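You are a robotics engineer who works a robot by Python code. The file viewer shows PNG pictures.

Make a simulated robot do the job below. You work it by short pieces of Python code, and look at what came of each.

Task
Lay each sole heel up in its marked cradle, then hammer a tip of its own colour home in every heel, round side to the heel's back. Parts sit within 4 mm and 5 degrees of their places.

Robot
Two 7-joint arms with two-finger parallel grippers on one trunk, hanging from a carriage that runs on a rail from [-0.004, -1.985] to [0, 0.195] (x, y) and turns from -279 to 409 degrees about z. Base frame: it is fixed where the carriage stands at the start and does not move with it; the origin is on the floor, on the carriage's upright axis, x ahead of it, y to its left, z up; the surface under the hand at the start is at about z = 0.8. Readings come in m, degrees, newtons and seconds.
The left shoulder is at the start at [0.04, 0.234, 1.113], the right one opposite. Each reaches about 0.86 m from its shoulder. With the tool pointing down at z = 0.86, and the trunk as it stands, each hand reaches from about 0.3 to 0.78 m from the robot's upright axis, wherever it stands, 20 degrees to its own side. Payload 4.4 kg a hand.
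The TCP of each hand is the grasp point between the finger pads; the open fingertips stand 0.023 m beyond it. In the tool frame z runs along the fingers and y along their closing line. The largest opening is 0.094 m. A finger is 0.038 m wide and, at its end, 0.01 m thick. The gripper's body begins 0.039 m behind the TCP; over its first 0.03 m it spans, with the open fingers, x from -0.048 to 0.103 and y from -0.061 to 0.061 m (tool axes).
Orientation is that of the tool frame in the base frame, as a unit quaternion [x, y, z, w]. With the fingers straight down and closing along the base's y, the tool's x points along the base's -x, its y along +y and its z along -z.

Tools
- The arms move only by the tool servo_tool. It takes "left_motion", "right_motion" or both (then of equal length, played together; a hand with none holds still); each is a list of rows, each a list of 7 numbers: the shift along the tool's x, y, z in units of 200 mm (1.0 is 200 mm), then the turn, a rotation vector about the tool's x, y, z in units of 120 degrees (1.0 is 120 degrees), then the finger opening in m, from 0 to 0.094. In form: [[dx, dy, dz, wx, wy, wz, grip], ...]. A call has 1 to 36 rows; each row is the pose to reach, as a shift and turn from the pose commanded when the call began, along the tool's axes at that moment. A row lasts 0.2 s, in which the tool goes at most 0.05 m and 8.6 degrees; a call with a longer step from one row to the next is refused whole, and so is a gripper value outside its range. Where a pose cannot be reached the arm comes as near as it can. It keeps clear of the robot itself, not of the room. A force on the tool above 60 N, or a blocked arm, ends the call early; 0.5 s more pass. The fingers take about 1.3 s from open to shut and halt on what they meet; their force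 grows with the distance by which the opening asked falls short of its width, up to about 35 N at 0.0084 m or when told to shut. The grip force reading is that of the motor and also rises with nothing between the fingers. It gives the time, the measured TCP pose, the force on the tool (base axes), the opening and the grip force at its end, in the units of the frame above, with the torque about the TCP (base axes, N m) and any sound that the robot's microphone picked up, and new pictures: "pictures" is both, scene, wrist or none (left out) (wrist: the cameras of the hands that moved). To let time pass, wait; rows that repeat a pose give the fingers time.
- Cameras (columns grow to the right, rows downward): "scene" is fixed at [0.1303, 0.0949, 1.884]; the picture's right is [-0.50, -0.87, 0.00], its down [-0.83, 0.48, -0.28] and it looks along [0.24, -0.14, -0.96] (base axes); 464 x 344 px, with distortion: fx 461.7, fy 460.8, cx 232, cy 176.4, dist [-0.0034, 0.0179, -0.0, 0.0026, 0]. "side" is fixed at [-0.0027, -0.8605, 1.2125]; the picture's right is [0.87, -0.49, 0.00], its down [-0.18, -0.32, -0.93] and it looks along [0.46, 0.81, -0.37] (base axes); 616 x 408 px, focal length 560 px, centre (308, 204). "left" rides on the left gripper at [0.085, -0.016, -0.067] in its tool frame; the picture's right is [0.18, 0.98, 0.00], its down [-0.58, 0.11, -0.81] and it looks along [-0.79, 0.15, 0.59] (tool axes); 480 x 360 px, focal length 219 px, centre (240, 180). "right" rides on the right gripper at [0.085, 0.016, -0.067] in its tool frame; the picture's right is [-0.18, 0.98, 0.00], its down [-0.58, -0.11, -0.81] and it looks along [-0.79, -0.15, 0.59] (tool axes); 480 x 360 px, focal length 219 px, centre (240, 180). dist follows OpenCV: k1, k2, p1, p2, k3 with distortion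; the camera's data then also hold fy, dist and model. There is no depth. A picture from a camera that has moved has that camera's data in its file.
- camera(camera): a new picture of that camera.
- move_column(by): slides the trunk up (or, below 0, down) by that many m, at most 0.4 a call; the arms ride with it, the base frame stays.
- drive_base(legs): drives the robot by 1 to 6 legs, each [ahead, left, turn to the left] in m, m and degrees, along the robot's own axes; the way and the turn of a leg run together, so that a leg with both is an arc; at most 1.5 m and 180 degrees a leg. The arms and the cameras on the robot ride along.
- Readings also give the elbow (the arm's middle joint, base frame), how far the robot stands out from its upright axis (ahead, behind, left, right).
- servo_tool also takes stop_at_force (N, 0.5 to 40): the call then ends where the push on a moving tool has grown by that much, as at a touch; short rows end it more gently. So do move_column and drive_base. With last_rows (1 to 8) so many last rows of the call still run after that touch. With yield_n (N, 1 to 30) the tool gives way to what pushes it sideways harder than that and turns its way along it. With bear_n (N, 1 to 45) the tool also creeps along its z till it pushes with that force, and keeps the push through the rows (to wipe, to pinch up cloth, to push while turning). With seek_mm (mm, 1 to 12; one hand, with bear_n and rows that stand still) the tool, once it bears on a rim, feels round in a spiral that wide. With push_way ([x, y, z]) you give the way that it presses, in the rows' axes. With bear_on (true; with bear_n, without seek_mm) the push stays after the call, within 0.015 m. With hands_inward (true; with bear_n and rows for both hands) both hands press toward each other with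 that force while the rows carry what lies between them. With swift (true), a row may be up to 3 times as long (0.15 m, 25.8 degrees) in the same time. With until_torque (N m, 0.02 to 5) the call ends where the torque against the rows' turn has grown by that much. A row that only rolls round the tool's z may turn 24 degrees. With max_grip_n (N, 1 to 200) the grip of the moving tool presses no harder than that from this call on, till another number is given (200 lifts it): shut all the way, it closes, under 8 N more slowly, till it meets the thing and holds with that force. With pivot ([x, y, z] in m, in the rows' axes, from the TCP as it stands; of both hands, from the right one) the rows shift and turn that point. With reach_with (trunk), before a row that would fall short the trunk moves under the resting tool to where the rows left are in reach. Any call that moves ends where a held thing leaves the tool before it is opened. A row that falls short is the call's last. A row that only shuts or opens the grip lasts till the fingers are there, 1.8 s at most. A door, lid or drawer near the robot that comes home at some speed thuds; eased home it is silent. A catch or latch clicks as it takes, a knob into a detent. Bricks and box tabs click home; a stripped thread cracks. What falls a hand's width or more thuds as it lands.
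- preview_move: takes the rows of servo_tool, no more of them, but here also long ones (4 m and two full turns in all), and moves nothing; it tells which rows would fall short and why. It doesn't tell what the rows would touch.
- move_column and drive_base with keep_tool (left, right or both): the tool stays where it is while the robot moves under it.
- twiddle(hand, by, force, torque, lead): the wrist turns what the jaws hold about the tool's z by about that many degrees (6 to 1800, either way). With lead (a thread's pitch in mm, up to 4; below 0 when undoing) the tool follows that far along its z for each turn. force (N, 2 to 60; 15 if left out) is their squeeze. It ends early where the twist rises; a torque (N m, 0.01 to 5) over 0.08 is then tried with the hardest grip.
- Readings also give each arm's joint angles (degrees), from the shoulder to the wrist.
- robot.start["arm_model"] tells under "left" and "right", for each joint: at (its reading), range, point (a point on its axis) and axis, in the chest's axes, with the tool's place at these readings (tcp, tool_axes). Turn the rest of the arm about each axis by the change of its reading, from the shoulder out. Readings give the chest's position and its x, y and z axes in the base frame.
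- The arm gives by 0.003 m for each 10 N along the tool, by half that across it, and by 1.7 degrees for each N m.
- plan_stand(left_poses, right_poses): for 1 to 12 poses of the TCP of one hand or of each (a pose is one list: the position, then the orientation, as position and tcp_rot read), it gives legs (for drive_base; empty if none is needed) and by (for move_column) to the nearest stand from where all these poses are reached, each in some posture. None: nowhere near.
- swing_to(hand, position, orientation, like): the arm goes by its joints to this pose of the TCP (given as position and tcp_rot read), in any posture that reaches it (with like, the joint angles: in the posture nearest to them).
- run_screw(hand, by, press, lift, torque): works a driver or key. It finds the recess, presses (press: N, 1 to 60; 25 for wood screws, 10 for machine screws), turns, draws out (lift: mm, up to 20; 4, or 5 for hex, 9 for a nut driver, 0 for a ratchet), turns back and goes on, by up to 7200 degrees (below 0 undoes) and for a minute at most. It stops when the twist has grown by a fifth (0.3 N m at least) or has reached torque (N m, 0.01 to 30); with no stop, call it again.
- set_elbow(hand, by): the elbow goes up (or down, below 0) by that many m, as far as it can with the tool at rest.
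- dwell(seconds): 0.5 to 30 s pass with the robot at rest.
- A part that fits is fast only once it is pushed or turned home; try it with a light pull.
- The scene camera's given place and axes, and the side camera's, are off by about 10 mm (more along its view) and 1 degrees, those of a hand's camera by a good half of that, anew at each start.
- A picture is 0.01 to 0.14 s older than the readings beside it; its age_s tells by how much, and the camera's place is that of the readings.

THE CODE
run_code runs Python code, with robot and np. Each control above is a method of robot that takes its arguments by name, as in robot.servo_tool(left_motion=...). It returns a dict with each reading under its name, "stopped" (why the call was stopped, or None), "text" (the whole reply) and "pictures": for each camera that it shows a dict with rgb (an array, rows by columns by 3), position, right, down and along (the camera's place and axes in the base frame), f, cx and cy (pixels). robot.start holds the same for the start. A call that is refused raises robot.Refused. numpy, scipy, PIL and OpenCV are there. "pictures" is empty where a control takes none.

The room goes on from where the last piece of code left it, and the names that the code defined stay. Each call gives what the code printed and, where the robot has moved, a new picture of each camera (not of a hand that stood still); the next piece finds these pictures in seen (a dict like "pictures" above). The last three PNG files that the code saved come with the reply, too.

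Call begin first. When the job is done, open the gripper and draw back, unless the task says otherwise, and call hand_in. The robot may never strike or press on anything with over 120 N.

Request:
begin()

```text
The code runs in /workdir/runs/start0.
time: 0.0
left_position: [0.48, 0.3051, 1.1497]
left_tcp_rot: [0.001, 1.0, 0.0, 0.0]
left_ft_force: [-0.5, 0.6, 0.1]
left_moment: [-0.01, 0.0, -0.02]
left_grip_width: 0.0938
left_grip_force: 0.1
left_joint angles: [100.3, 53.7, -70.8, 102.7, 103.0, -115.2, 52.9]
left_elbow: [0.2797, 0.5212, 1.1657]
right_position: [0.538, -0.0861, 1.1738]
right_tcp_rot: [-0.001, 1.0, 0.0, -0.001]
right_ft_force: [0.3, -0.4, -0.9]
right_moment: [0.02, 0.0, 0.0]
right_grip_width: 0.0941
right_grip_force: 0.1
right_joint angles: [101.2, 21.1, -69.6, 83.4, 98.4, -115.2, 66.1]
right_elbow: [0.3893, -0.3425, 1.1952]
trunk travel left (down, up): [-0.25, 0.52]
robot x, y, heading: [0.0035, 0.0012, 0.2]
stands out: [0.589, 0.094, 0.597, 0.421]
chest position: [-0.0016, -0.0006, 1.1137]
chest axes: [[1.0, 0.0, 0.0], [0.0, 1.0, 0.0], [0.0, 0.0, 1.0]]
at 0 s; pictures: scene, right, left, side
```

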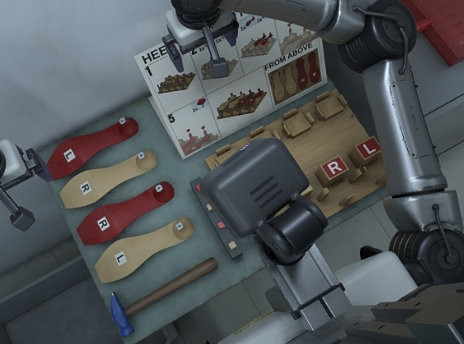

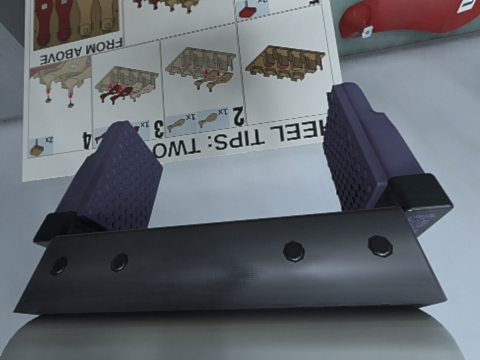

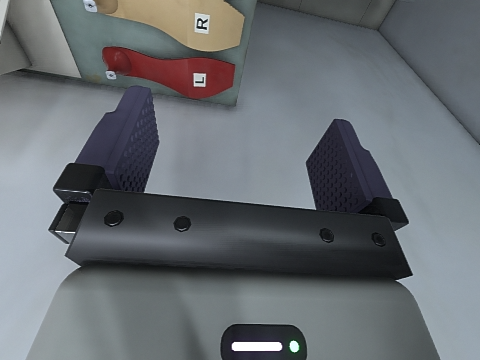

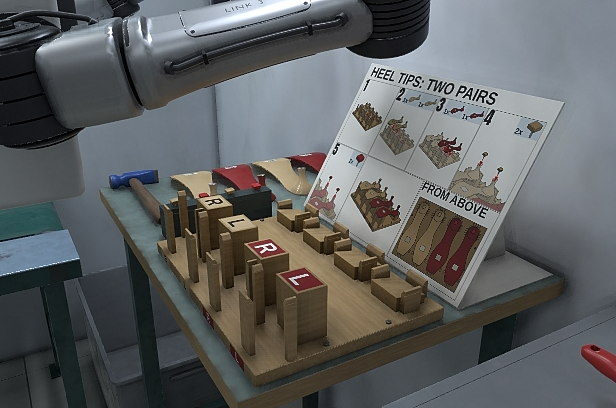

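```python
from PIL import Image
import cv2, json
print(robot.start.keys())
for k,v in robot.start.items():
    if k not in ('pictures','text'): print(k, v)
P=robot.start['pictures']
for k,v in P.items():
    print(k,{a:b for a,b in v.items() if a!='rgb'})
def save(img,name,s=3,box=None):
    if box is not None:
        img=img[box[1]:box[3],box[0]:box[2]]
    im=cv2.resize(img,None,fx=s,fy=s,interpolation=cv2.INTER_CUBIC)
    Image.fromarray(im).save(name)
save(P['scene']['rgb'],'a.png',3)
save(P['side']['rgb'],'b.png',4,(300,50,580,320))
save(P['side']['rgb'],'c.png',4,(90,140,450,400))
```

```text
dict_keys(['stopped', 'text', 'time', 'left_position', 'left_tcp_rot', 'left_ft_force', 'left_moment', 'left_grip_width', 'left_grip_force', 'left_joint angles', 'left_elbow', 'right_position', 'right_tcp_rot', 'right_ft_force', 'right_moment', 'right_grip_width', 'right_grip_force', 'right_joint angles', 'right_elbow', 'trunk travel left (down, up)', 'robot x, y, heading', 'stands out', 'chest position', 'chest axes', 'pictures', 'arm_model'])
stopped None
time 0.0
left_position [0.48, 0.3051, 1.1497]
left_tcp_rot [0.001, 1.0, 0.0, 0.0]
left_ft_force [-0.5, 0.6, 0.1]
left_moment [-0.01, 0.0, -0.02]
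left_grip_width 0.0938
left_grip_force 0.1
left_joint angles [100.3, 53.7, -70.8, 102.7, 103.0, -115.2, 52.9]
left_elbow [0.2797, 0.5212, 1.1657]
right_position [0.538, -0.0861, 1.1738]
right_tcp_rot [-0.001, 1.0, 0.0, -0.001]
right_ft_force [0.3, -0.4, -0.9]
right_moment [0.02, 0.0, 0.0]
right_grip_width 0.0941
right_grip_force 0.1
right_joint angles [101.2, 21.1, -69.6, 83.4, 98.4, -115.2, 66.1]
right_elbow [0.3893, -0.3425, 1.1952]
trunk travel left (down, up) [-0.25, 0.52]
robot x, y, heading [0.0035, 0.0012, 0.2]
stands out [0.589, 0.094, 0.597, 0.421]
chest position [-0.0016, -0.0006, 1.1137]
chest axes [[1.0, 0.0, 0.0], [0.0, 1.0, 0.0], [0.0, 0.0, 1.0]]
arm_model {'left': {'at': [100.28, 53.72, -70.8, 102.66, 103.01, -115.16, 52.92], 'range': [[-66.0, 170.0], [-23.0, 147.0], [-147.0, 147.0], [2.0, 144.0], [-164.0, 164.0], [-115.0, 115.0], [-172.0, 172.0]], 'point': [[0.04, 0.1614, 0.0], [0.04, 0.2343, 0.0], [0.1054, 0.3249, 0.0119], [0.2796, 0.5188, 0.0539], [0.359, 0.4644, 0.1046], [0.4799, 0.3046, 0.1986], [0.4799, 0.3046, 0.1436]], 'axis': [[0.0, -1.0, 0.0], [-0.1784, 0.0, 0.984], [-0.5822, -0.8061, -0.1056], [0.4293, -0.1946, -0.8819], [-0.5461, 0.7219, -0.4251], [-0.7976, -0.6032, 0.0002], [0.0003, 0.0, 1.0]], 'slides': [False, False, False, False, False, False, False], 'tcp': [0.4798, 0.3046, 0.0366], 'tool_axes': [[-1.0, -0.0004, 0.0003], [-0.0004, 1.0, 0.0], [-0.0003, 0.0, -1.0]]}, 'right': {'at': [101.18, 21.08, -69.64, 83.44, 98.45, -115.17, 66.1], 'range': [[-66.0, 170.0], [-23.0, 147.0], [-147.0, 147.0], [2.0, 144.0], [-164.0, 164.0], [-115.0, 115.0], [-172.0, 172.0]], 'point': [[0.04, -0.1614, 0.0], [0.04, -0.2344, 0.0], [0.1428, -0.2748, 0.0203], [0.391, -0.3417, 0.0805], [0.4567, -0.2698, 0.1289], [0.5377, -0.0865, 0.2229], [0.5377, -0.0866, 0.1679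]], 'axis': [[0.0, -1.0, 0.0], [0.1939, 0.0, -0.981], [0.9154, -0.3597, 0.1809], [-0.3045, -0.3246, 0.8955], [0.3662, 0.8279, 0.4247], [0.9145, -0.4046, 0.0002], [0.0, -0.0006, -1.0]], 'slides': [False, False, False, False, False, False, False], 'tcp': [0.5377, -0.0866, 0.0609], 'tool_axes': [[-1.0, -0.0005, 0.0], [-0.0005, 1.0, -0.0006], [0.0, -0.0006, -1.0]]}}
scene {'position': array([0.1303, 0.0949, 1.884 ]), 'right': array([-0.5012, -0.8653,  0.    ]), 'down': array([-0.8308,  0.4812, -0.2796]), 'along': array([ 0.2419, -0.1401, -0.9601]), 'f': 461.7, 'cx': 232.0, 'cy': 176.4, 'fy': 460.8, 'dist': array([-0.0034,  0.0179, -0.    ,  0.0026,  0.    ]), 'model': 'radial', 'age_s': 0.115}
right {'position': array([ 0.4531, -0.071 ,  1.2414]), 'right': array([ 1.842e-01,  9.829e-01, -8.000e-04]), 'down': array([ 0.5817, -0.1084,  0.8063]), 'along': array([ 0.7923, -0.1489, -0.5916]), 'f': 218.8, 'cx': 240.0, 'cy': 180.0, 'age_s': 0.11}
left {'position': array([0.3959, 0.2878, 1.2169]), 'right': array([-1.841e-01,  9.829e-01, -2.000e-04]), 'down': array([0.582 , 0.1092, 0.8059]), 'along': array([ 0.7921,  0.1483, -0.5921]), 'f': 218.8, 'cx': 240.0, 'cy': 180.0, 'age_s': 0.14}
side {'position': array([-0.0027, -0.8605,  1.2125]), 'right': array([ 0.8717, -0.49  ,  0.    ]), 'down': array([-0.182 , -0.3238, -0.9285]), 'along': array([ 0.455 ,  0.8093, -0.3714]), 'f': 560.5, 'cx': 308.0, 'cy': 204.0, 'age_s': 0.122}
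at 0 s; pictures: a.png, b.png, c.png
```

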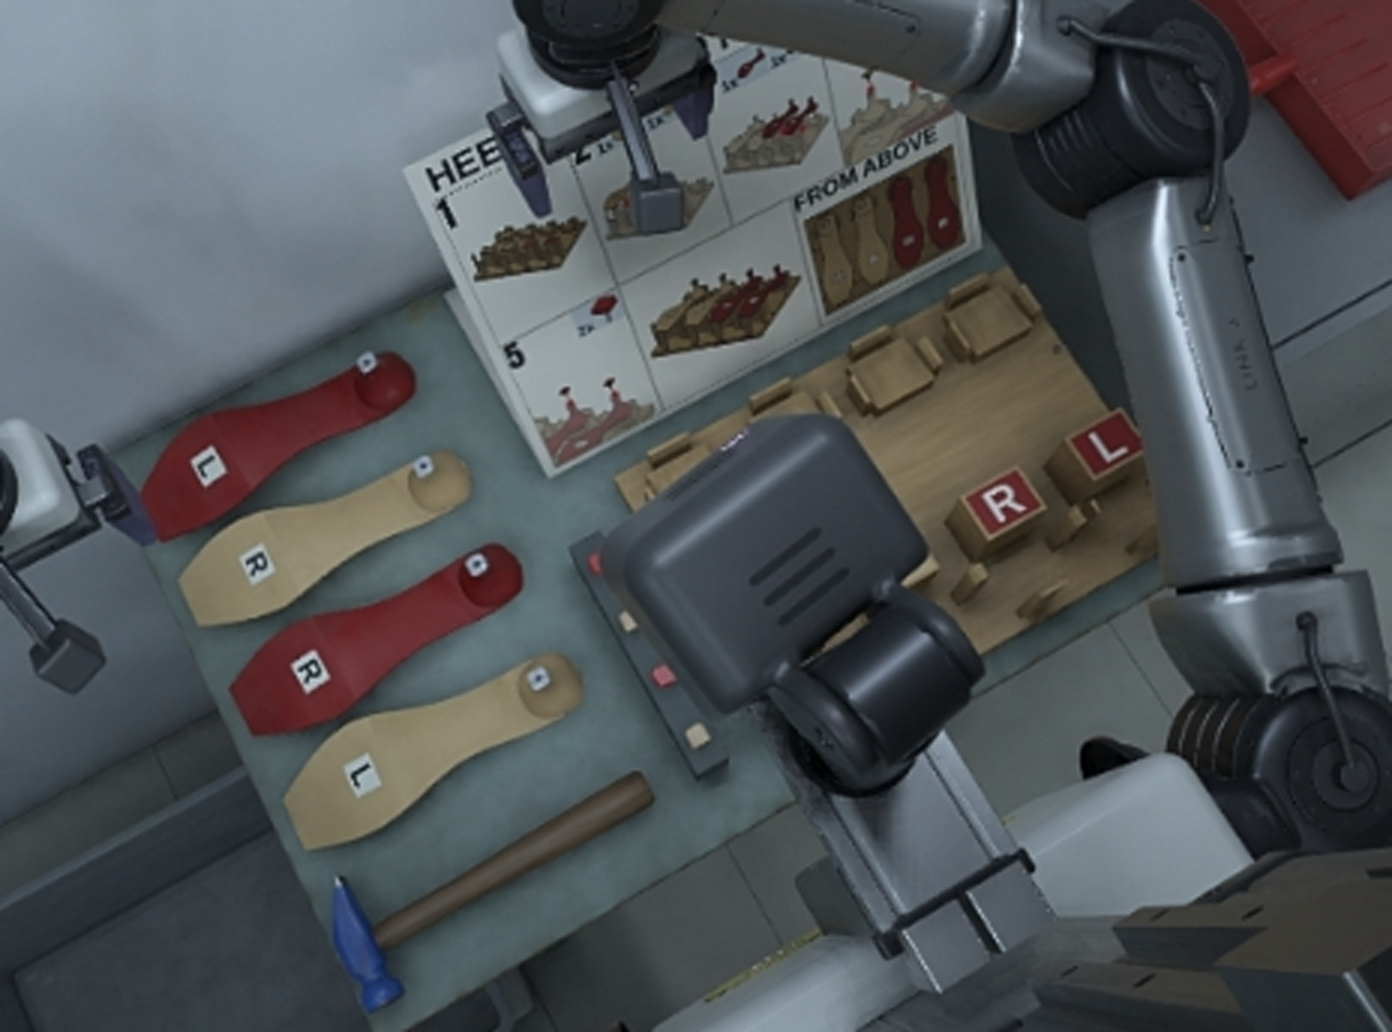

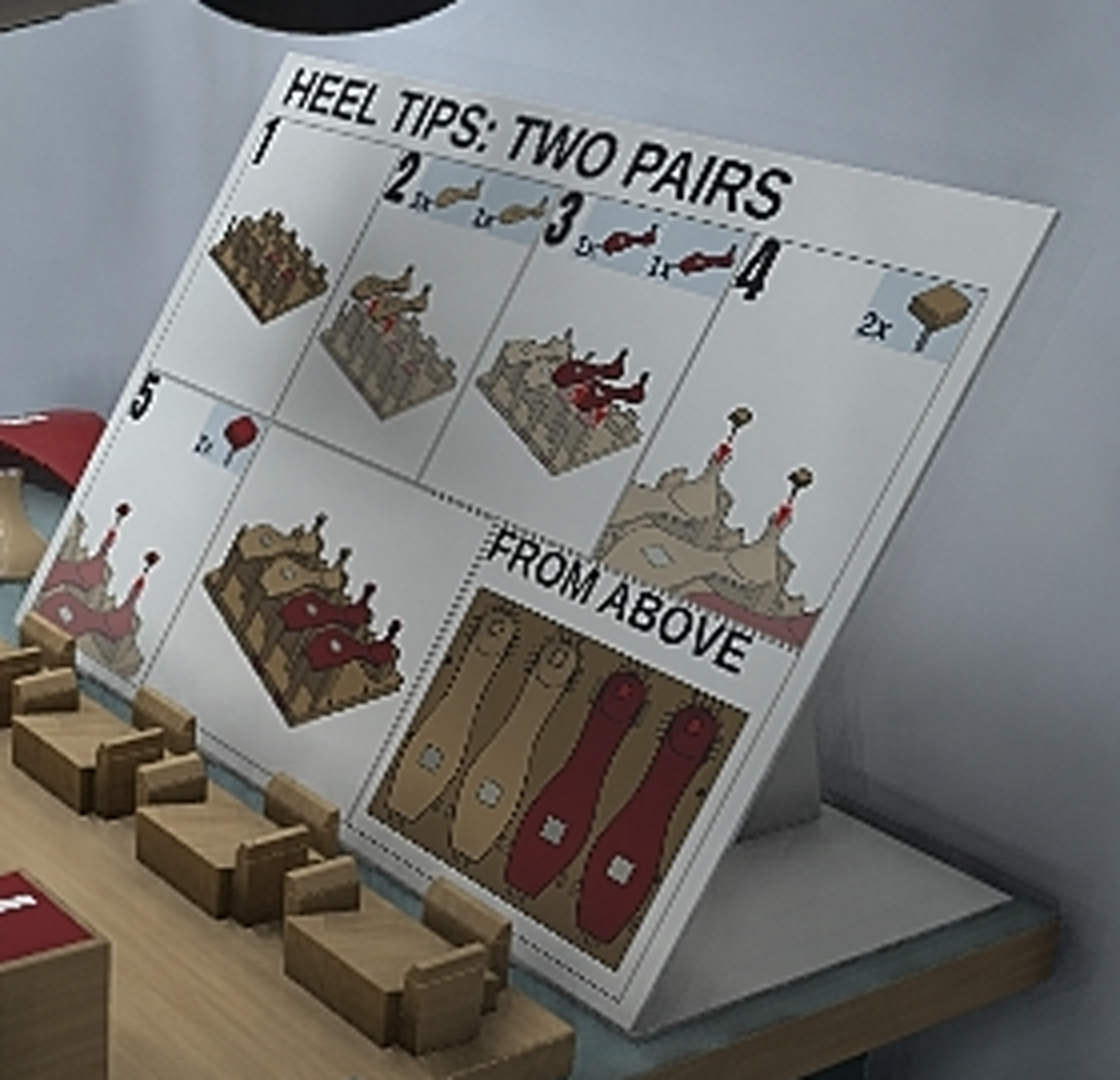

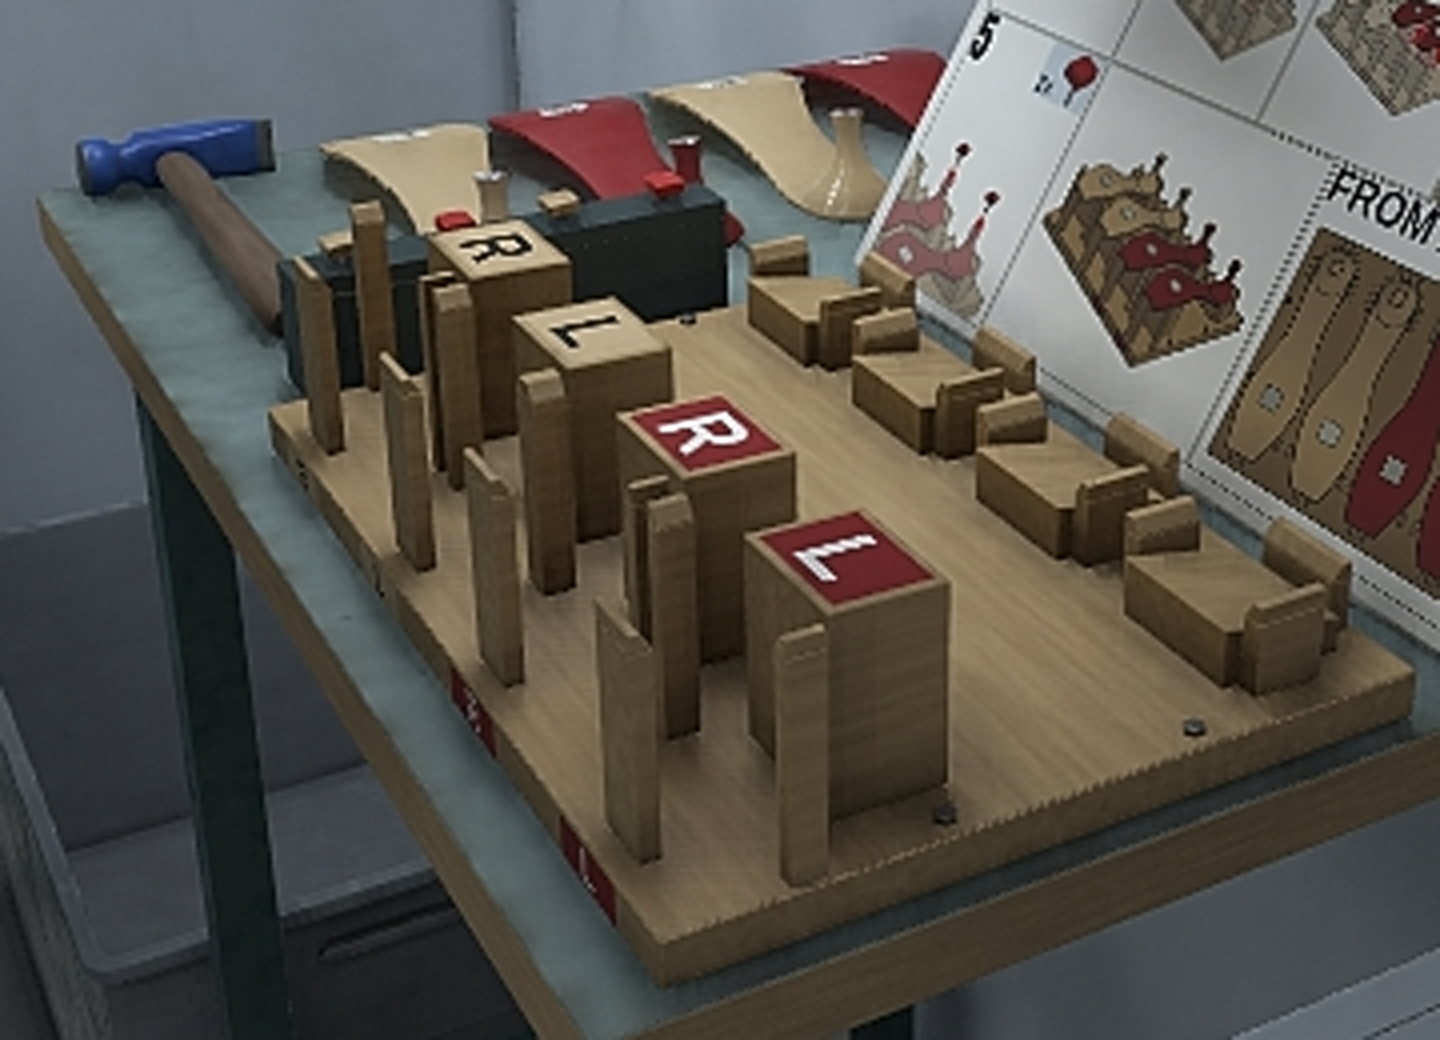

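```python
from scipy.spatial.transform import Rotation as Rot
from scipy.optimize import least_squares
np.set_printoptions(precision=4,suppress=True,linewidth=160)
def ray(c,u,v):
    fy=c.get('fy',c['f'])
    x=(u-c['cx'])/c['f']; y=(v-c['cy'])/fy
    if 'dist' in c:
        K=np.array([[c['f'],0,c['cx']],[0,fy,c['cy']],[0,0,1]])
        x,y=cv2.undistortPoints(np.array([[[u,v]]],float),K,np.array(c['dist'],float))[0,0]
    d=x*np.array(c['right'])+y*np.array(c['down'])+np.array(c['along'])
    return np.array(c['position'],float),d/np.linalg.norm(d)
def onz(c,u,v,z):
    o,d=ray(c,u,v); return o+d*(z-o[2])/d[2]
def proj(c,p):
    p=np.atleast_2d(p)-np.array(c['position'])
    x=p@c['right'];y=p@c['down'];z=p@c['along']
    x=x/z;y=y/z
    if 'dist' in c:
        k1,k2,p1,p2,k3=c['dist'];r2=x*x+y*y
        k=1+k1*r2+k2*r2**2+k3*r2**3
        x,y=x*k+2*p1*x*y+p2*(r2+2*x*x), y*k+p1*(r2+2*y*y)+2*p2*x*y
    return np.stack([x*c['f']+c['cx'],y*c.get('fy',c['f'])+c['cy']],-1).squeeze()
def tri(obs):
    A=np.zeros((3,3));b=np.zeros(3);rs=[]
    for c,u,v in obs:
        o,d=ray(c,u,v);M=np.eye(3)-np.outer(d,d);A+=M;b+=M@o;rs.append((o,M))
    p=np.linalg.solve(A,b)
    return p,[round(float(np.linalg.norm(M@(p-o)))*1000,2) for o,M in rs]
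sc=P['scene'];sd=P['side']
def S(u,v): return (sc,u/3,v/3)
def C(u,v): return (sd,90+u/4,140+v/4)
for n,a,b in [('redL lab',(1110,442),(845,560)),('redR lab',(1002,500),(705,432)),('tanL heel',(539,678),(491,177)),('redR heel',(476,565),(685,142)),('tanR heel',(423,466),(846,112)),
  ('tip0',(697,735),(337,240)),('tip1',(663,676),(455,218)),('tip2',(627,621),(560,200)),('tip3',(596,562),(664,180)),('screw',(1057,350),(1194,727)),('tanL lab',(362,776),(402,135)),('redR lab',(311,673),(565,108)),('ham face',(382,1005),(85,168)),('ham peen',(338,880),(270,145))]:
    print(n,*tri([S(*a),C(*b)]))
for n,a in [('tab corner',(372,1030)),('tab far left',(110,450)),('handle end',(648,785)),('handle head',(380,935)),('toe tanL',(293,825)),('back tanL',(582,680)),('toe redL',(148,520)),('back redL',(415,378))]:
    print(n,onz(*S(*a),0.8))
```

```text
redL lab [ 0.2781 -0.3557  0.8875] [5.57, 5.57]
redR lab [ 0.2796 -0.259   0.8873] [6.42, 6.42]
tanL heel [0.3409 0.1073 0.8507] [7.91, 7.91]
redR heel [0.4429 0.1079 0.8515] [7.71, 7.71]
tanR heel [0.5344 0.1071 0.8533] [8.03, 8.03]
tip0 [0.2425 0.0264 0.8645] [7.88, 7.88]
tip1 [0.2941 0.0263 0.8649] [6.85, 6.85]
tip2 [0.3443 0.0291 0.8635] [6.9, 6.9]
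tip3 [0.3953 0.0275 0.8649] [7.51, 7.51]
screw [ 0.3785 -0.395   0.8198] [4.49, 4.49]
tanL lab [0.3462 0.2591 0.8263] [8.83, 8.83]
redR lab [0.4381 0.2582 0.8271] [7.34, 7.34]
ham face [0.192  0.3215 0.8141] [8.88, 8.88]
ham peen [0.288  0.3106 0.8146] [9.04, 9.04]
tab corner [0.1897 0.3374 0.8   ]
tab far left [0.7071 0.3241 0.8   ]
handle end [0.2434 0.0724 0.8   ]
handle head [0.2472 0.3022 0.8   ]
toe tanL [0.3535 0.3239 0.8   ]
back tanL [0.341  0.0771 0.8   ]
toe redL [0.6353 0.3213 0.8   ]
back redL [0.6373 0.0752 0.8   ]
at 0 s; pictures: none, as the robot has not moved
```

```python
import pickle
ST={'r':robot.start}
def upd(r):
    if 'left_position' in r: ST['r']=r
    return r
def pose(h,r=None):
    r=r or ST['r']
    return np.array(r[h+'_position'],float),Rot.from_quat(r[h+'_tcp_rot'])
R0=Rot.from_quat([0,1,0,0])
def ori(yaw=0,pitch=0,roll=0):
    # yaw: heading of the camera's view (0=+x); pitch>0 tilts camera view further down (fingers point back); roll about heading
    return Rot.from_euler('z',yaw,degrees=True)*Rot.from_euler('x',roll,degrees=True)*Rot.from_euler('y',pitch,degrees=True)*R0
def relrow(p0,Ra,p,R,g):
    return list(Ra.inv().apply(np.array(p)-p0)/0.2)+list(np.degrees((Ra.inv()*R).as_rotvec())/120)+[float(g)]
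GR={'left':0.094,'right':0.094}
def mkrows(h,wps,g=None,step=0.035,astep=7,base=None):
    p0,Ra=base or pose(h); g=GR[h] if g is None else g
    rows=[];pc,Rc=p0,Ra
    for p,R in wps:
        p=np.array(p,float); R=R if R is not None else Rc
        rv=(Rc.inv()*R).as_rotvec()
        n=int(max(1,np.ceil(np.linalg.norm(p-pc)/step-1e-9),np.ceil(np.degrees(np.linalg.norm(rv))/astep-1e-9)))
        for i in range(1,n+1):
            rows.append(relrow(p0,Ra,pc+(p-pc)*i/n,Rc*Rot.from_rotvec(rv*i/n),g))
        pc,Rc=p,R
    return rows
def prev(h,wps):
    p0,Ra=pose(h)
    rows=[relrow(p0,Ra,p,R,GR[h]) for p,R in wps]
    r=robot.preview_move(**{h+'_motion':rows}); print(r['text']); return r
def brief(r,h):
    p,R=pose(h,r)
    print(h,'t',r['time'],'p',p,'ypr',ypr(R),'F',r[h+'_ft_force'],'M',r[h+'_moment'],'w',r[h+'_grip_width'],'gf',r[h+'_grip_force'],'stop',r['stopped'])
def ypr(R):
    a=(R*R0.inv()).as_euler('ZXY',degrees=True); return np.round([a[0],a[2],a[1]],2)
prev('left',[([0.45,0.25,1.05],ori(0,25))])
prev('left',[([0.45,0.25,1.05],ori(-90,0))])
prev('left',[([0.34,0.17,1.0],ori(-90,0)),([0.34,0.17,0.83],ori(-90,0)),([0.34,0.17,1.0],ori(-90,0)),([0.37,-0.16,1.0],ori(0,0)),([0.37,-0.16,0.86],ori(0,0))])
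prev('right',[([0.34,0.17,1.0],ori(-90,0)),([0.34,0.17,0.83],ori(-90,0)),([0.34,0.17,1.0],ori(-90,0)),([0.37,-0.16,1.0],ori(0,0)),([0.37,-0.16,0.86],ori(0,0))])
prev('right',[([0.40,-0.2,1.1],ori(0,10))])
```

```text
every row is in reach
every row is in reach
every row is in reach
right hand would fall short: row 2, 3 (row 2: the arm would meet the robot's body; short by 0.161 m and 0.0 degrees; another posture of the arm reaches the last pose; with reach_with the robot looks for a place from which the rows are in reach)
every row is in reach
at 0 s; pictures: scene, side
```

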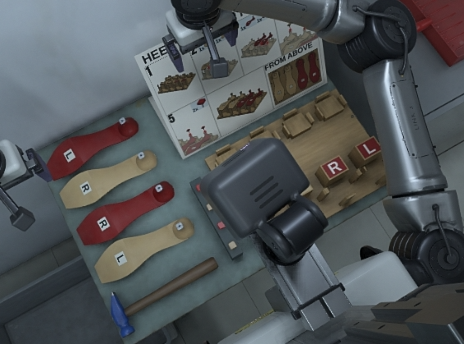

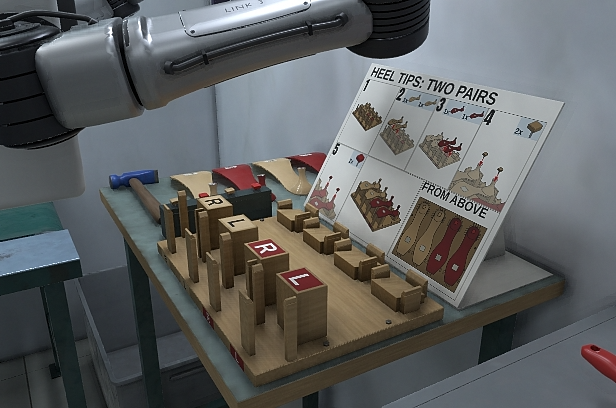

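```python
SH=[]
def snap(h):
    r=robot.camera(camera=h); c=dict(r['pictures'][h]); c['h']=h
    if h in('left','right'):
        rr=r if h+'_position' in r else ST['r']
        c['tp'],c['tR']=pose(h,rr)
    c['id']=len(SH);SH.append(c);return c
def go(h,wps,g=None,step=0.035,astep=7,show=True,hold=0,**kw):
    if g is not None: GR[h]=g
    rows=mkrows(h,wps,step=step,astep=astep)
    rows+= [rows[-1]]*hold
    assert len(rows)<=36,len(rows)
    r=upd(robot.servo_tool(**{h+'_motion':rows},**kw))
    if show or r['stopped']: brief(r,h)
    return r
r=go('right',[([0.42,-0.16,1.17],ori(0,5)),([0.40,-0.2,1.08],ori(0,10))])
print(r['text'])
a=snap('right')
r=go('left',[([0.45,0.25,1.0],ori(-90,15))])
b=snap('left')
save(a['rgb'],'a.png',3);save(b['rgb'],'b.png',3)
print({k:v for k,v in a.items() if k!='rgb'})
```

```text
right t 1.9 p [ 0.4003 -0.1993  1.0806] ypr [ 0.01 10.1  -0.11] F [0.7, 0.0, -0.5] M [0.05, 0.01, 0.0] w 0.0941 gf 0.1 stop None
time: 1.9
left_position: [0.48, 0.3051, 1.1497]
left_tcp_rot: [0.001, 1.0, 0.0, 0.0]
left_ft_force: [0.6, 0.0, -0.2]
left_moment: [0.02, 0.03, 0.01]
left_grip_width: 0.0938
left_grip_force: 0.0
left_joint angles: [100.4, 53.7, -70.8, 102.6, 103.1, -115.3, 52.9]
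left_elbow: [0.2808, 0.5194, 1.1683]
right_position: [0.4003, -0.1993, 1.0806]
right_tcp_rot: [0.0, 0.996, -0.001, -0.088]
right_ft_force: [0.7, 0.0, -0.5]
right_moment: [0.05, 0.01, 0.0]
right_grip_width: 0.0941
right_grip_force: 0.1
right_joint angles: [106.6, 48.9, -88.1, 119.3, 116.4, -100.2, 73.0]
right_elbow: [0.2992, -0.4948, 1.1901]
right joints allow a turn about the tool's z of: [120.0, -250.0]
trunk travel left (down, up): [-0.25, 0.52]
robot x, y, heading: [0.0035, 0.0012, 0.2]
stands out: [0.535, 0.094, 0.597, 0.563]
chest position: [0.0008, 0.0004, 1.1116]
chest axes: [[1.0, 0.0, 0.0001], [0.0, 1.0, 0.0], [-0.0001, 0.0, 1.0]]
left t 5.0 p [0.4501 0.2493 0.9997] ypr [-89.99  14.87  -0.08] F [0.4, 0.7, -0.6] M [0.03, -0.01, -0.04] w 0.0938 gf 0.0 stop None
{'position': array([ 0.3282, -0.1842,  1.1604]), 'right': array([ 0.1794,  0.9832, -0.034 ]), 'down': array([ 0.7125, -0.1061,  0.6935]), 'along': array([ 0.6782, -0.1487, -0.7196]), 'f': 218.8, 'cx': 240.0, 'cy': 180.0, 'age_s': 0.142, 'h': 'right', 'tp': array([ 0.4003, -0.1993,  1.0806]), 'tR': Rotation.from_matrix(array([[-0.9845, -0.0002, -0.1753],
                            [ 0.0002,  1.    , -0.002 ],
                            [ 0.1753, -0.002 , -0.9845]])), 'id': 0}
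at 5 s; pictures: scene, right, left, side, a.png, b.png
```

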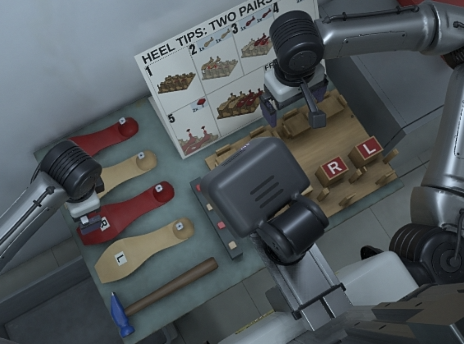

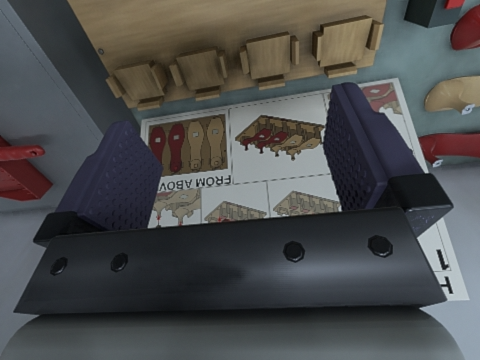

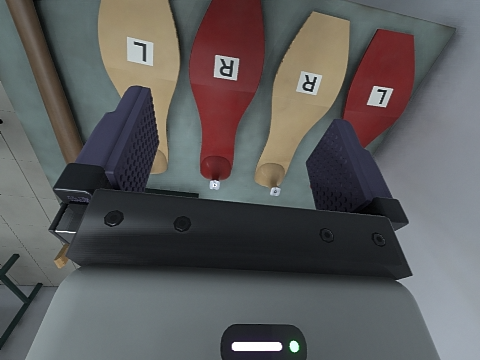

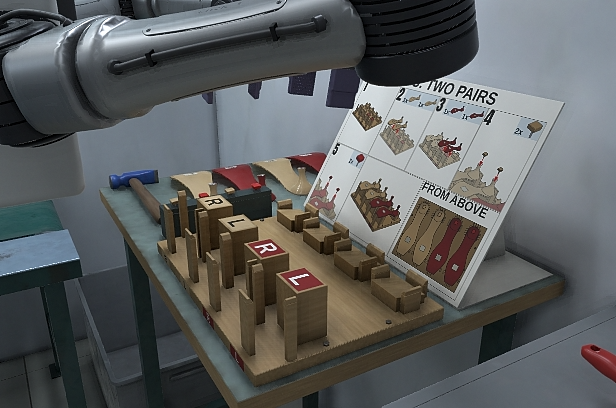

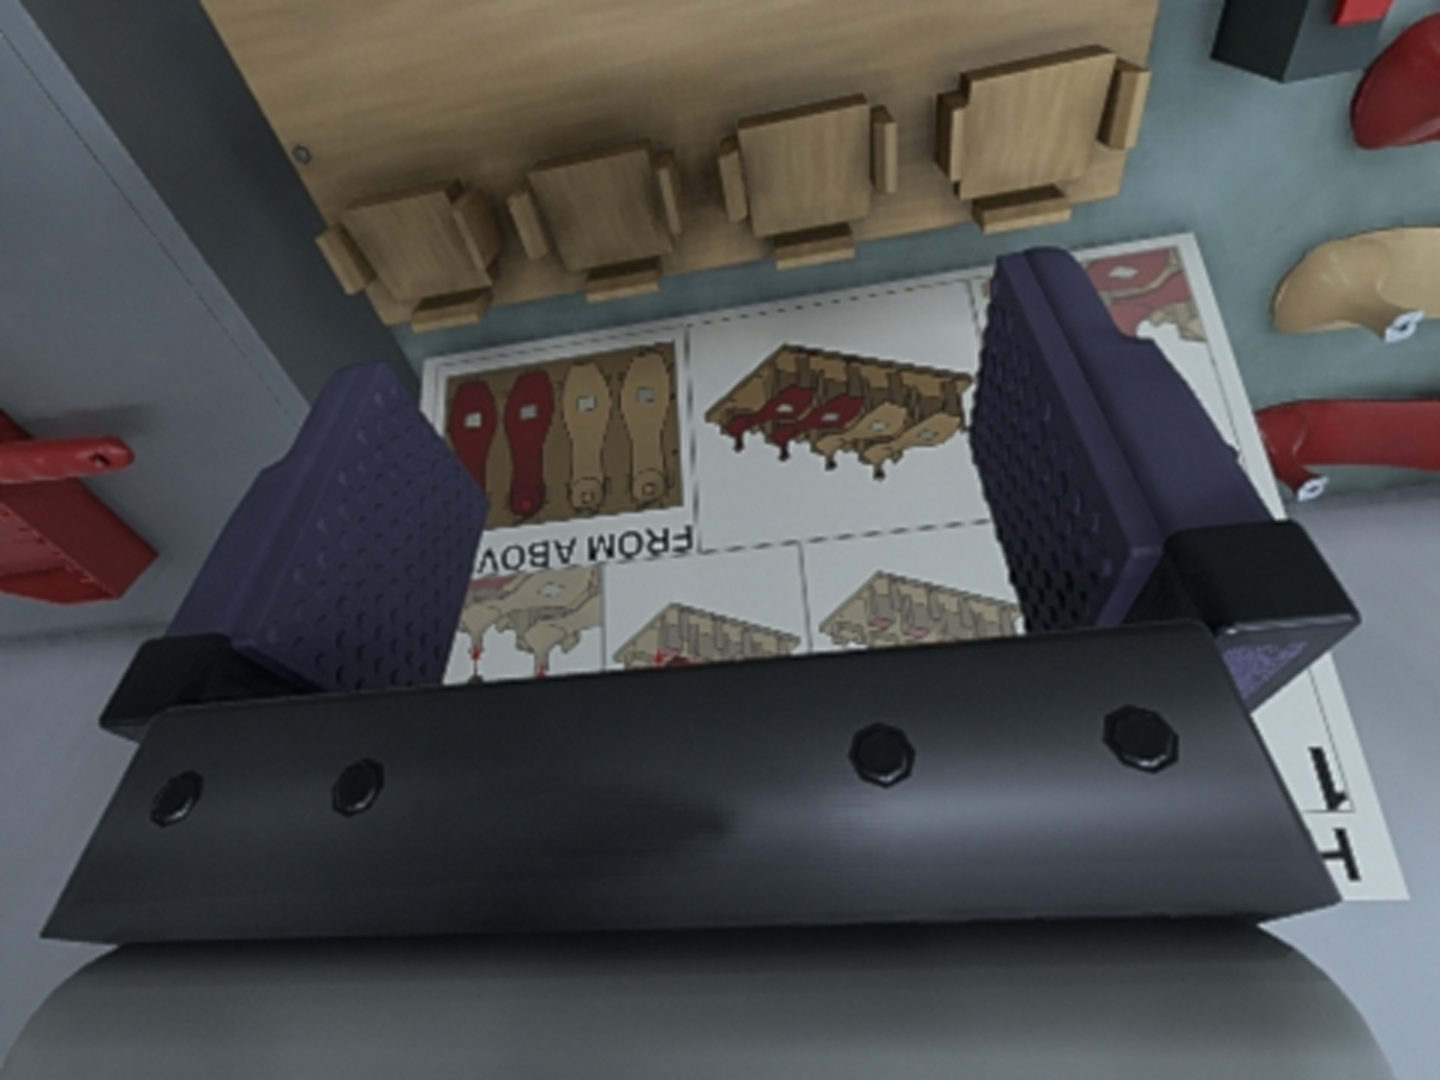

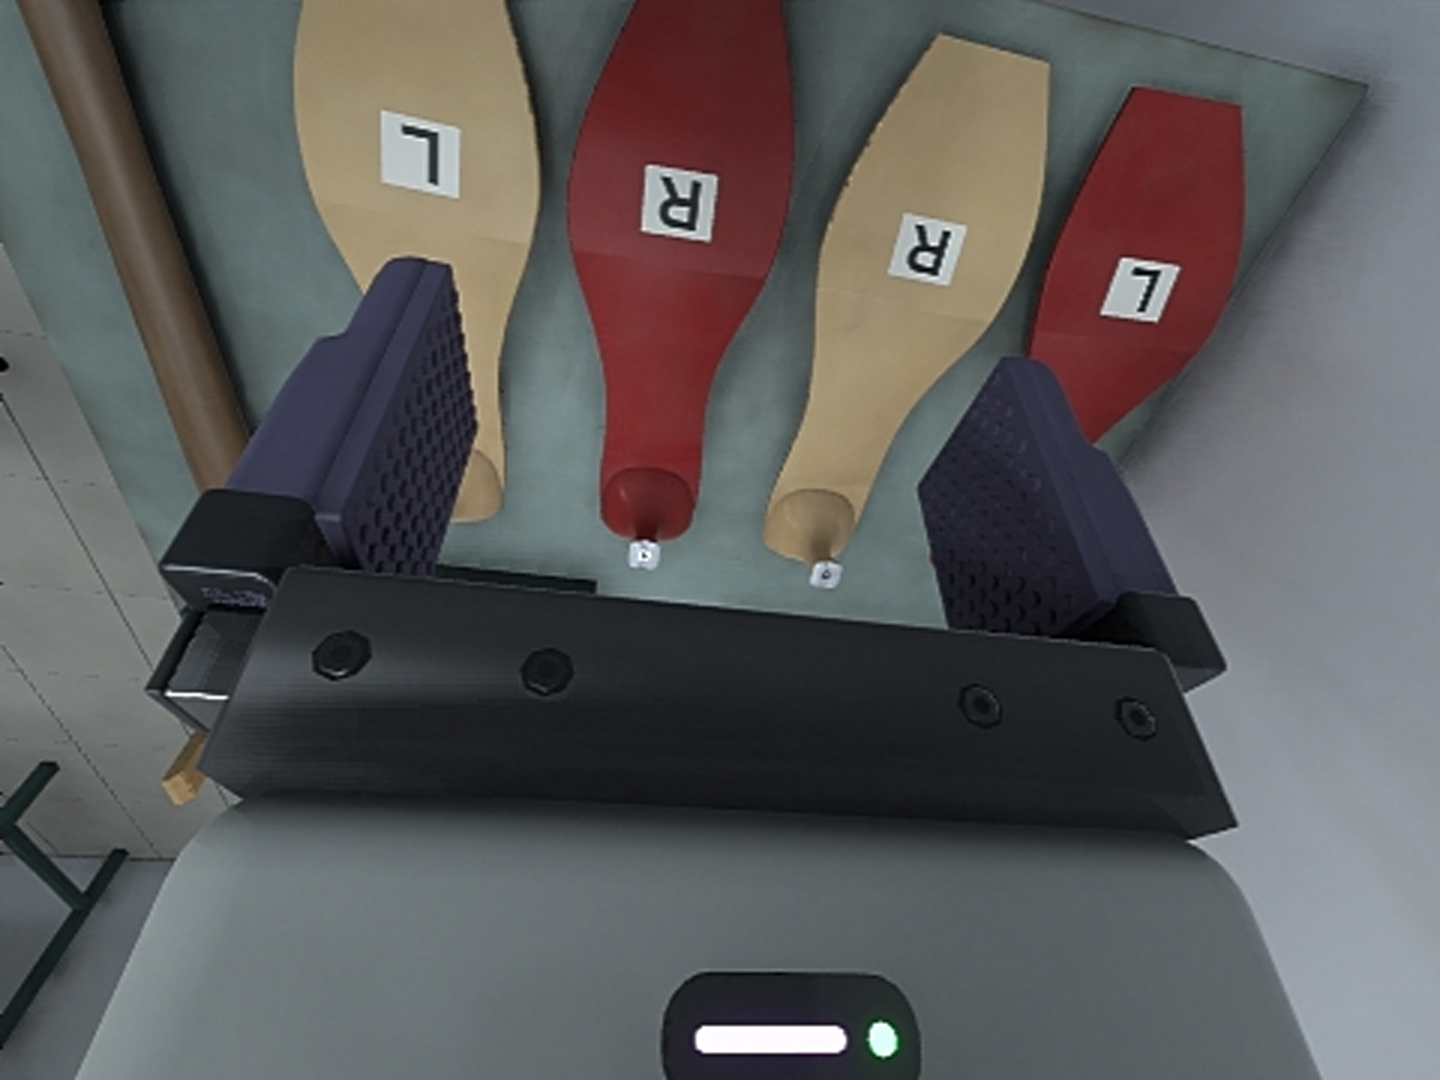

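```python
# nominal camera mount in tool frame
MT={}
for h in('left','right'):
    c=P[h];p,R=pose(h,robot.start)
    s=1 if h=='right' else -1
    Rc=np.stack([c['right'],c['down'],c['along']],1)
    print(h,R.inv().apply(c['position']-p),'\n',R.inv().as_matrix()@Rc)
for c in SH:
    Rc=np.stack([c['right'],c['down'],c['along']],1)
    print(c['h'],c['tR'].inv().apply(c['position']-c['tp']),'\n',c['tR'].inv().as_matrix()@Rc)
views=[([0.48,0.20,0.96],ori(-90,10)),([0.50,0.22,1.0],ori(-90,30)),([0.48,0.2,0.98],ori(-120,15,10)),([0.46,0.20,0.98],ori(-55,15,-10)),
([0.44,0.22,0.98],ori(-20,15,0)),([0.44,0.25,0.97],ori(10,10,-15)),([0.44,0.28,0.98],ori(45,15,0)),([0.46,0.28,0.98],ori(80,15,0)),([0.48,0.28,1.0],ori(100,25,10))]
prev('left',views);
```

```text
left [ 0.0841 -0.0175 -0.0672] 
 [[ 0.1861 -0.5818 -0.7918]
 [ 0.9825  0.1104  0.1499]
 [ 0.0002 -0.8059  0.5921]]
right [ 0.085   0.0153 -0.0674] 
 [[-0.1862 -0.5799 -0.7932]
 [ 0.9825 -0.1096 -0.1505]
 [ 0.0004 -0.8075  0.59  ]]
right [ 0.085  0.015 -0.066] 
 [[-0.1824 -0.5799 -0.7939]
 [ 0.9832 -0.1076 -0.1474]
 [ 0.0001 -0.8075  0.5898]]
left [ 0.0846 -0.0164 -0.068 ] 
 [[ 0.1831 -0.5822 -0.7922]
 [ 0.9831  0.1091  0.1471]
 [ 0.0007 -0.8057  0.5923]]
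left hand would fall short: row 9 (row 9: joint 7 at its end (1 is at the shoulder); short by 0.003 m and 35.0 degrees; another posture of the arm reaches the last pose; with reach_with the robot looks for a place from which the rows are in reach)
at 5 s; pictures: scene, side
```

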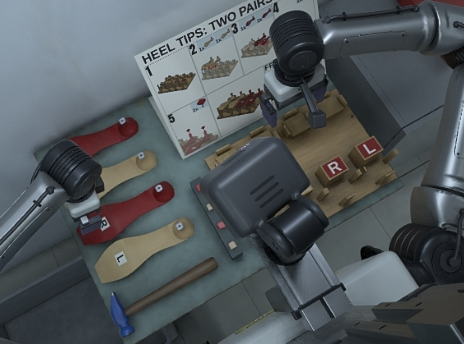

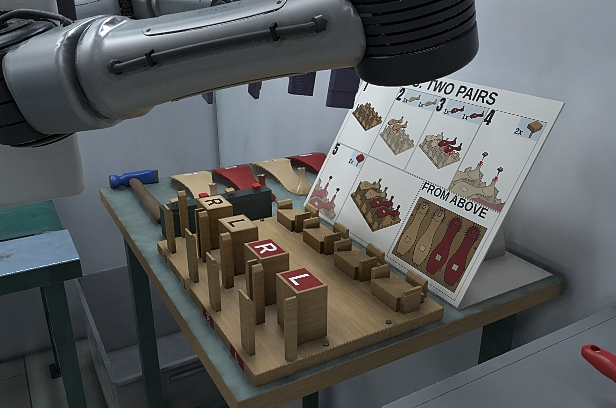

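```python
def mosaic(cs,name,cols=3,s=1):
    ims=[cv2.resize(c['rgb'] if isinstance(c,dict) else c,None,fx=s,fy=s,interpolation=cv2.INTER_CUBIC).copy() for c in cs]
    for im,c in zip(ims,cs):
        if isinstance(c,dict): cv2.putText(im,str(c.get('id','')),(5,im.shape[0]-8),cv2.FONT_HERSHEY_SIMPLEX,0.8,(255,255,0),2)
    while len(ims)%cols: ims.append(np.zeros_like(ims[0]))
    Image.fromarray(np.vstack([np.hstack(ims[i:i+cols]) for i in range(0,len(ims),cols)])).save(name)
for v in views[:8]:
    r=go('left',[v],hold=2)
    if r['stopped']: break
    snap('left')
mosaic(SH[1:],'a.png')
```

```text
left t 6.2 p [0.4812 0.2011 0.9612] ypr [-89.86  10.31   0.26] F [-0.2, 0.5, -0.5] M [0.03, 0.01, -0.05] w 0.0938 gf 0.1 stop None
left t 7.4 p [0.4994 0.2194 0.9998] ypr [-89.96  29.49  -0.16] F [0.8, -1.1, -0.1] M [0.01, -0.04, 0.01] w 0.0938 gf 0.0 stop None
left t 9.0 p [0.4789 0.2004 0.9782] ypr [-120.32   15.27    9.59] F [0.1, -0.5, 0.6] M [0.01, -0.02, -0.03] w 0.0938 gf 0.1 stop None
left t 11.6 p [0.4592 0.1994 0.9805] ypr [-54.58  14.68 -10.07] F [0.0, 1.1, 0.5] M [0.0, 0.01, -0.02] w 0.0938 gf 0.1 stop None
left t 13.3 p [0.4402 0.2211 0.9796] ypr [-20.21  15.17  -0.02] F [0.4, 0.5, -0.8] M [0.0, 0.0, 0.0] w 0.0938 gf 0.0 stop None
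left t 14.9 p [0.4411 0.249  0.9713] ypr [  9.9    9.9  -15.01] F [-0.4, 0.4, 0.2] M [0.0, 0.0, -0.02] w 0.0938 gf 0.0 stop None
left t 16.6 p [0.4401 0.2798 0.9795] ypr [45.17 14.93 -0.01] F [-0.3, 0.1, -1.0] M [-0.02, -0.02, 0.01] w 0.0938 gf 0.1 stop None
left t 18.1 p [0.4611 0.2801 0.9794] ypr [79.94 15.01 -0.02] F [0.1, -0.4, -0.8] M [0.0, 0.03, 0.0] w 0.0938 gf 0.1 stop None
at 18 s; pictures: scene, left, side, a.png
```

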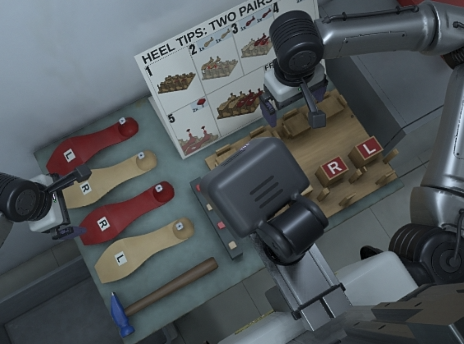

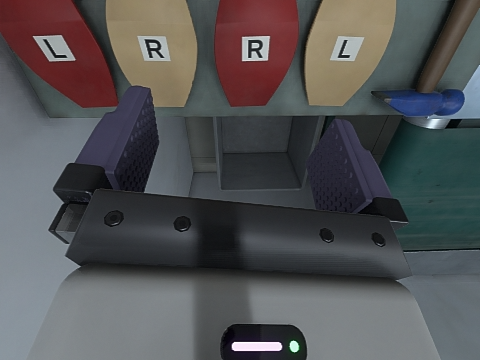

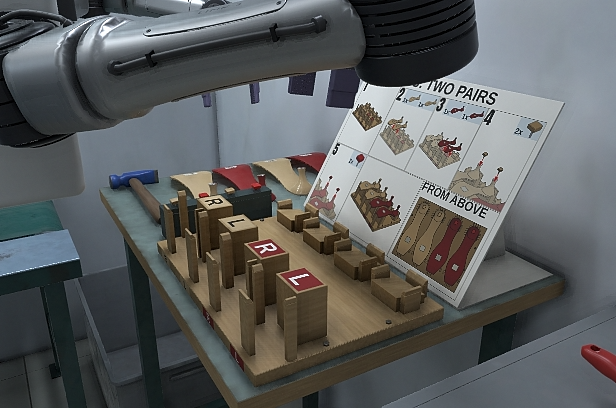

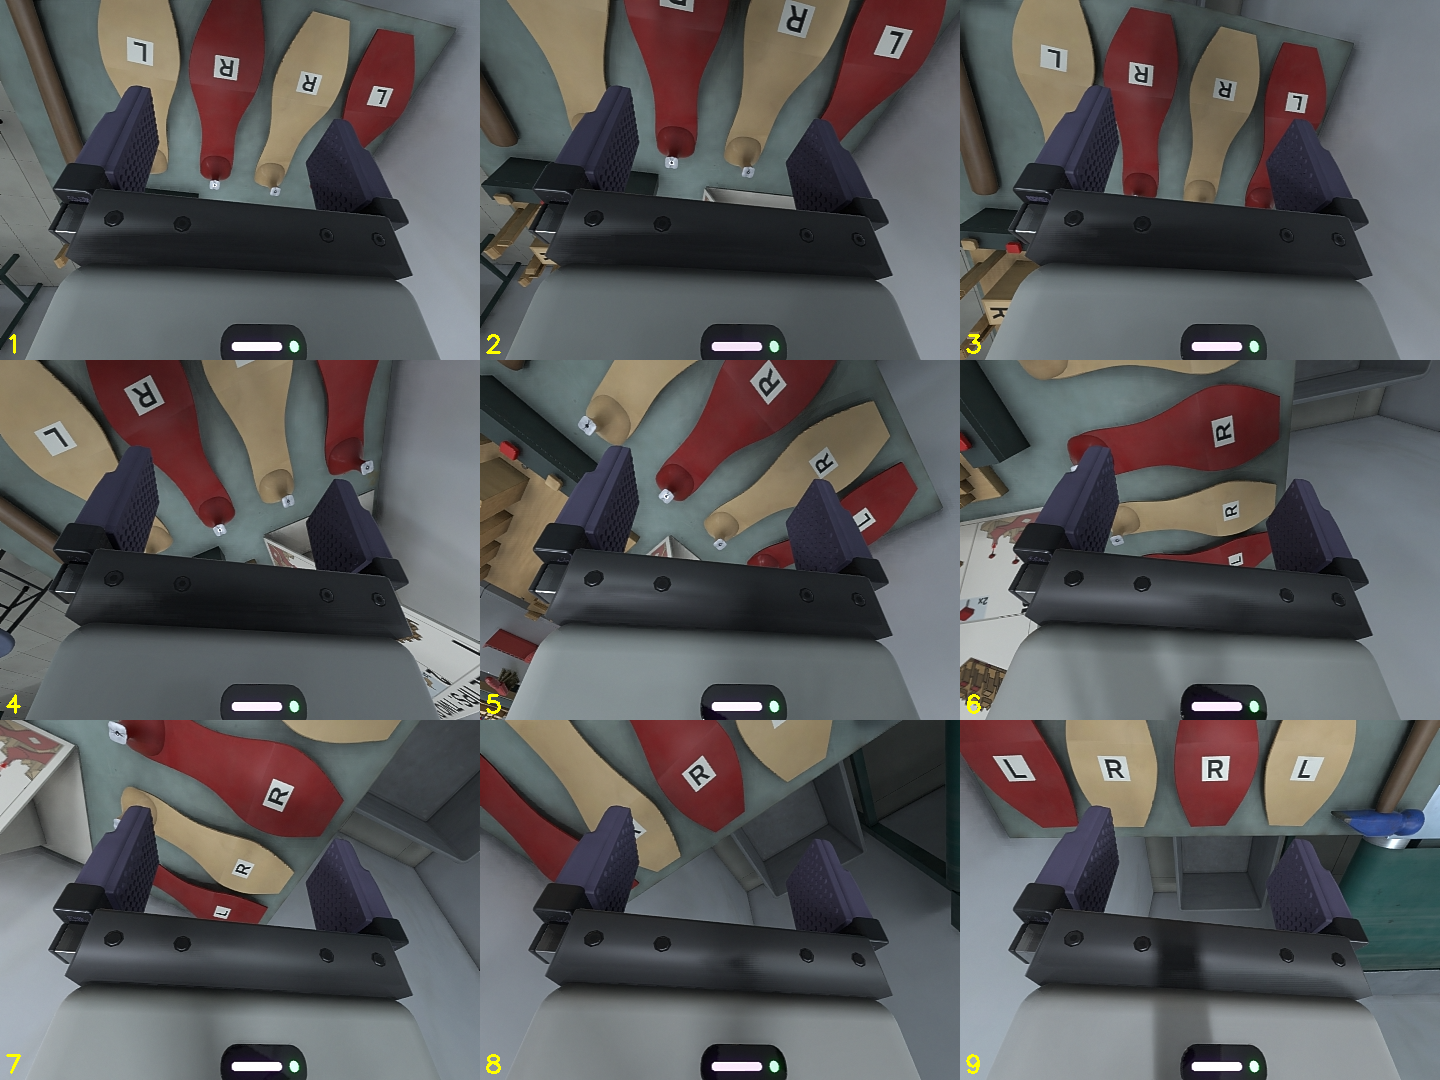

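```python
v2=[([0.46,0.19,1.0],ori(80,15,0)),([0.40,0.20,0.98],ori(45,25,0)),([0.30,0.25,0.97],ori(10,25,0)),([0.32,0.22,0.97],ori(-50,25,0)),([0.28,0.22,0.99],ori(-90,25,0)),([0.33,0.10,0.99],ori(-90,25,0))]
prev('left',v2)
n0=len(SH)
for v in v2:
    r=go('left',[v],hold=2)
    if r['stopped']: break
    snap('left')
mosaic(SH[n0:],'a.png')
```

```text
left hand would fall short: row 5 (row 5: joint 4 at its end (1 is at the shoulder); short by 0.015 m and 13.0 degrees; another posture of the arm reaches the last pose; with reach_with the robot looks for a place from which the rows are in reach)
left t 19.4 p [0.4588 0.1907 1.0005] ypr [79.75 14.94  0.21] F [-0.3, -0.3, 0.8] M [-0.01, 0.03, 0.01] w 0.0938 gf 0.0 stop None
left t 21.0 p [0.4006 0.1987 0.9796] ypr [45.09 24.74 -0.24] F [0.3, -0.7, -0.1] M [0.04, -0.03, -0.03] w 0.0938 gf 0.0 stop None
left t 22.8 p [0.3001 0.2508 0.9703] ypr [ 9.85 25.03  0.07] F [0.3, -0.7, 0.1] M [-0.01, -0.03, -0.01] w 0.0938 gf 0.1 stop None
left t 25.2 p [0.3196 0.2203 0.9705] ypr [-49.7   24.91  -0.34] F [0.6, -0.6, -1.2] M [-0.01, 0.01, 0.03] w 0.0938 gf 0.1 stop None
left t 26.5 p [0.2936 0.2198 0.9833] ypr [-77.41  25.04   0.22] F [0.9, 0.2, 0.1] M [0.0, -0.01, 0.02] w 0.0938 gf 0.1 stop None
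left t 27.9 p [0.3303 0.0992 0.9901] ypr [-89.95  25.4   -0.24] F [0.6, -0.3, 0.0] M [0.0, 0.04, 0.01] w 0.0938 gf 0.1 stop None
at 28 s; pictures: scene, left, side, a.png
```

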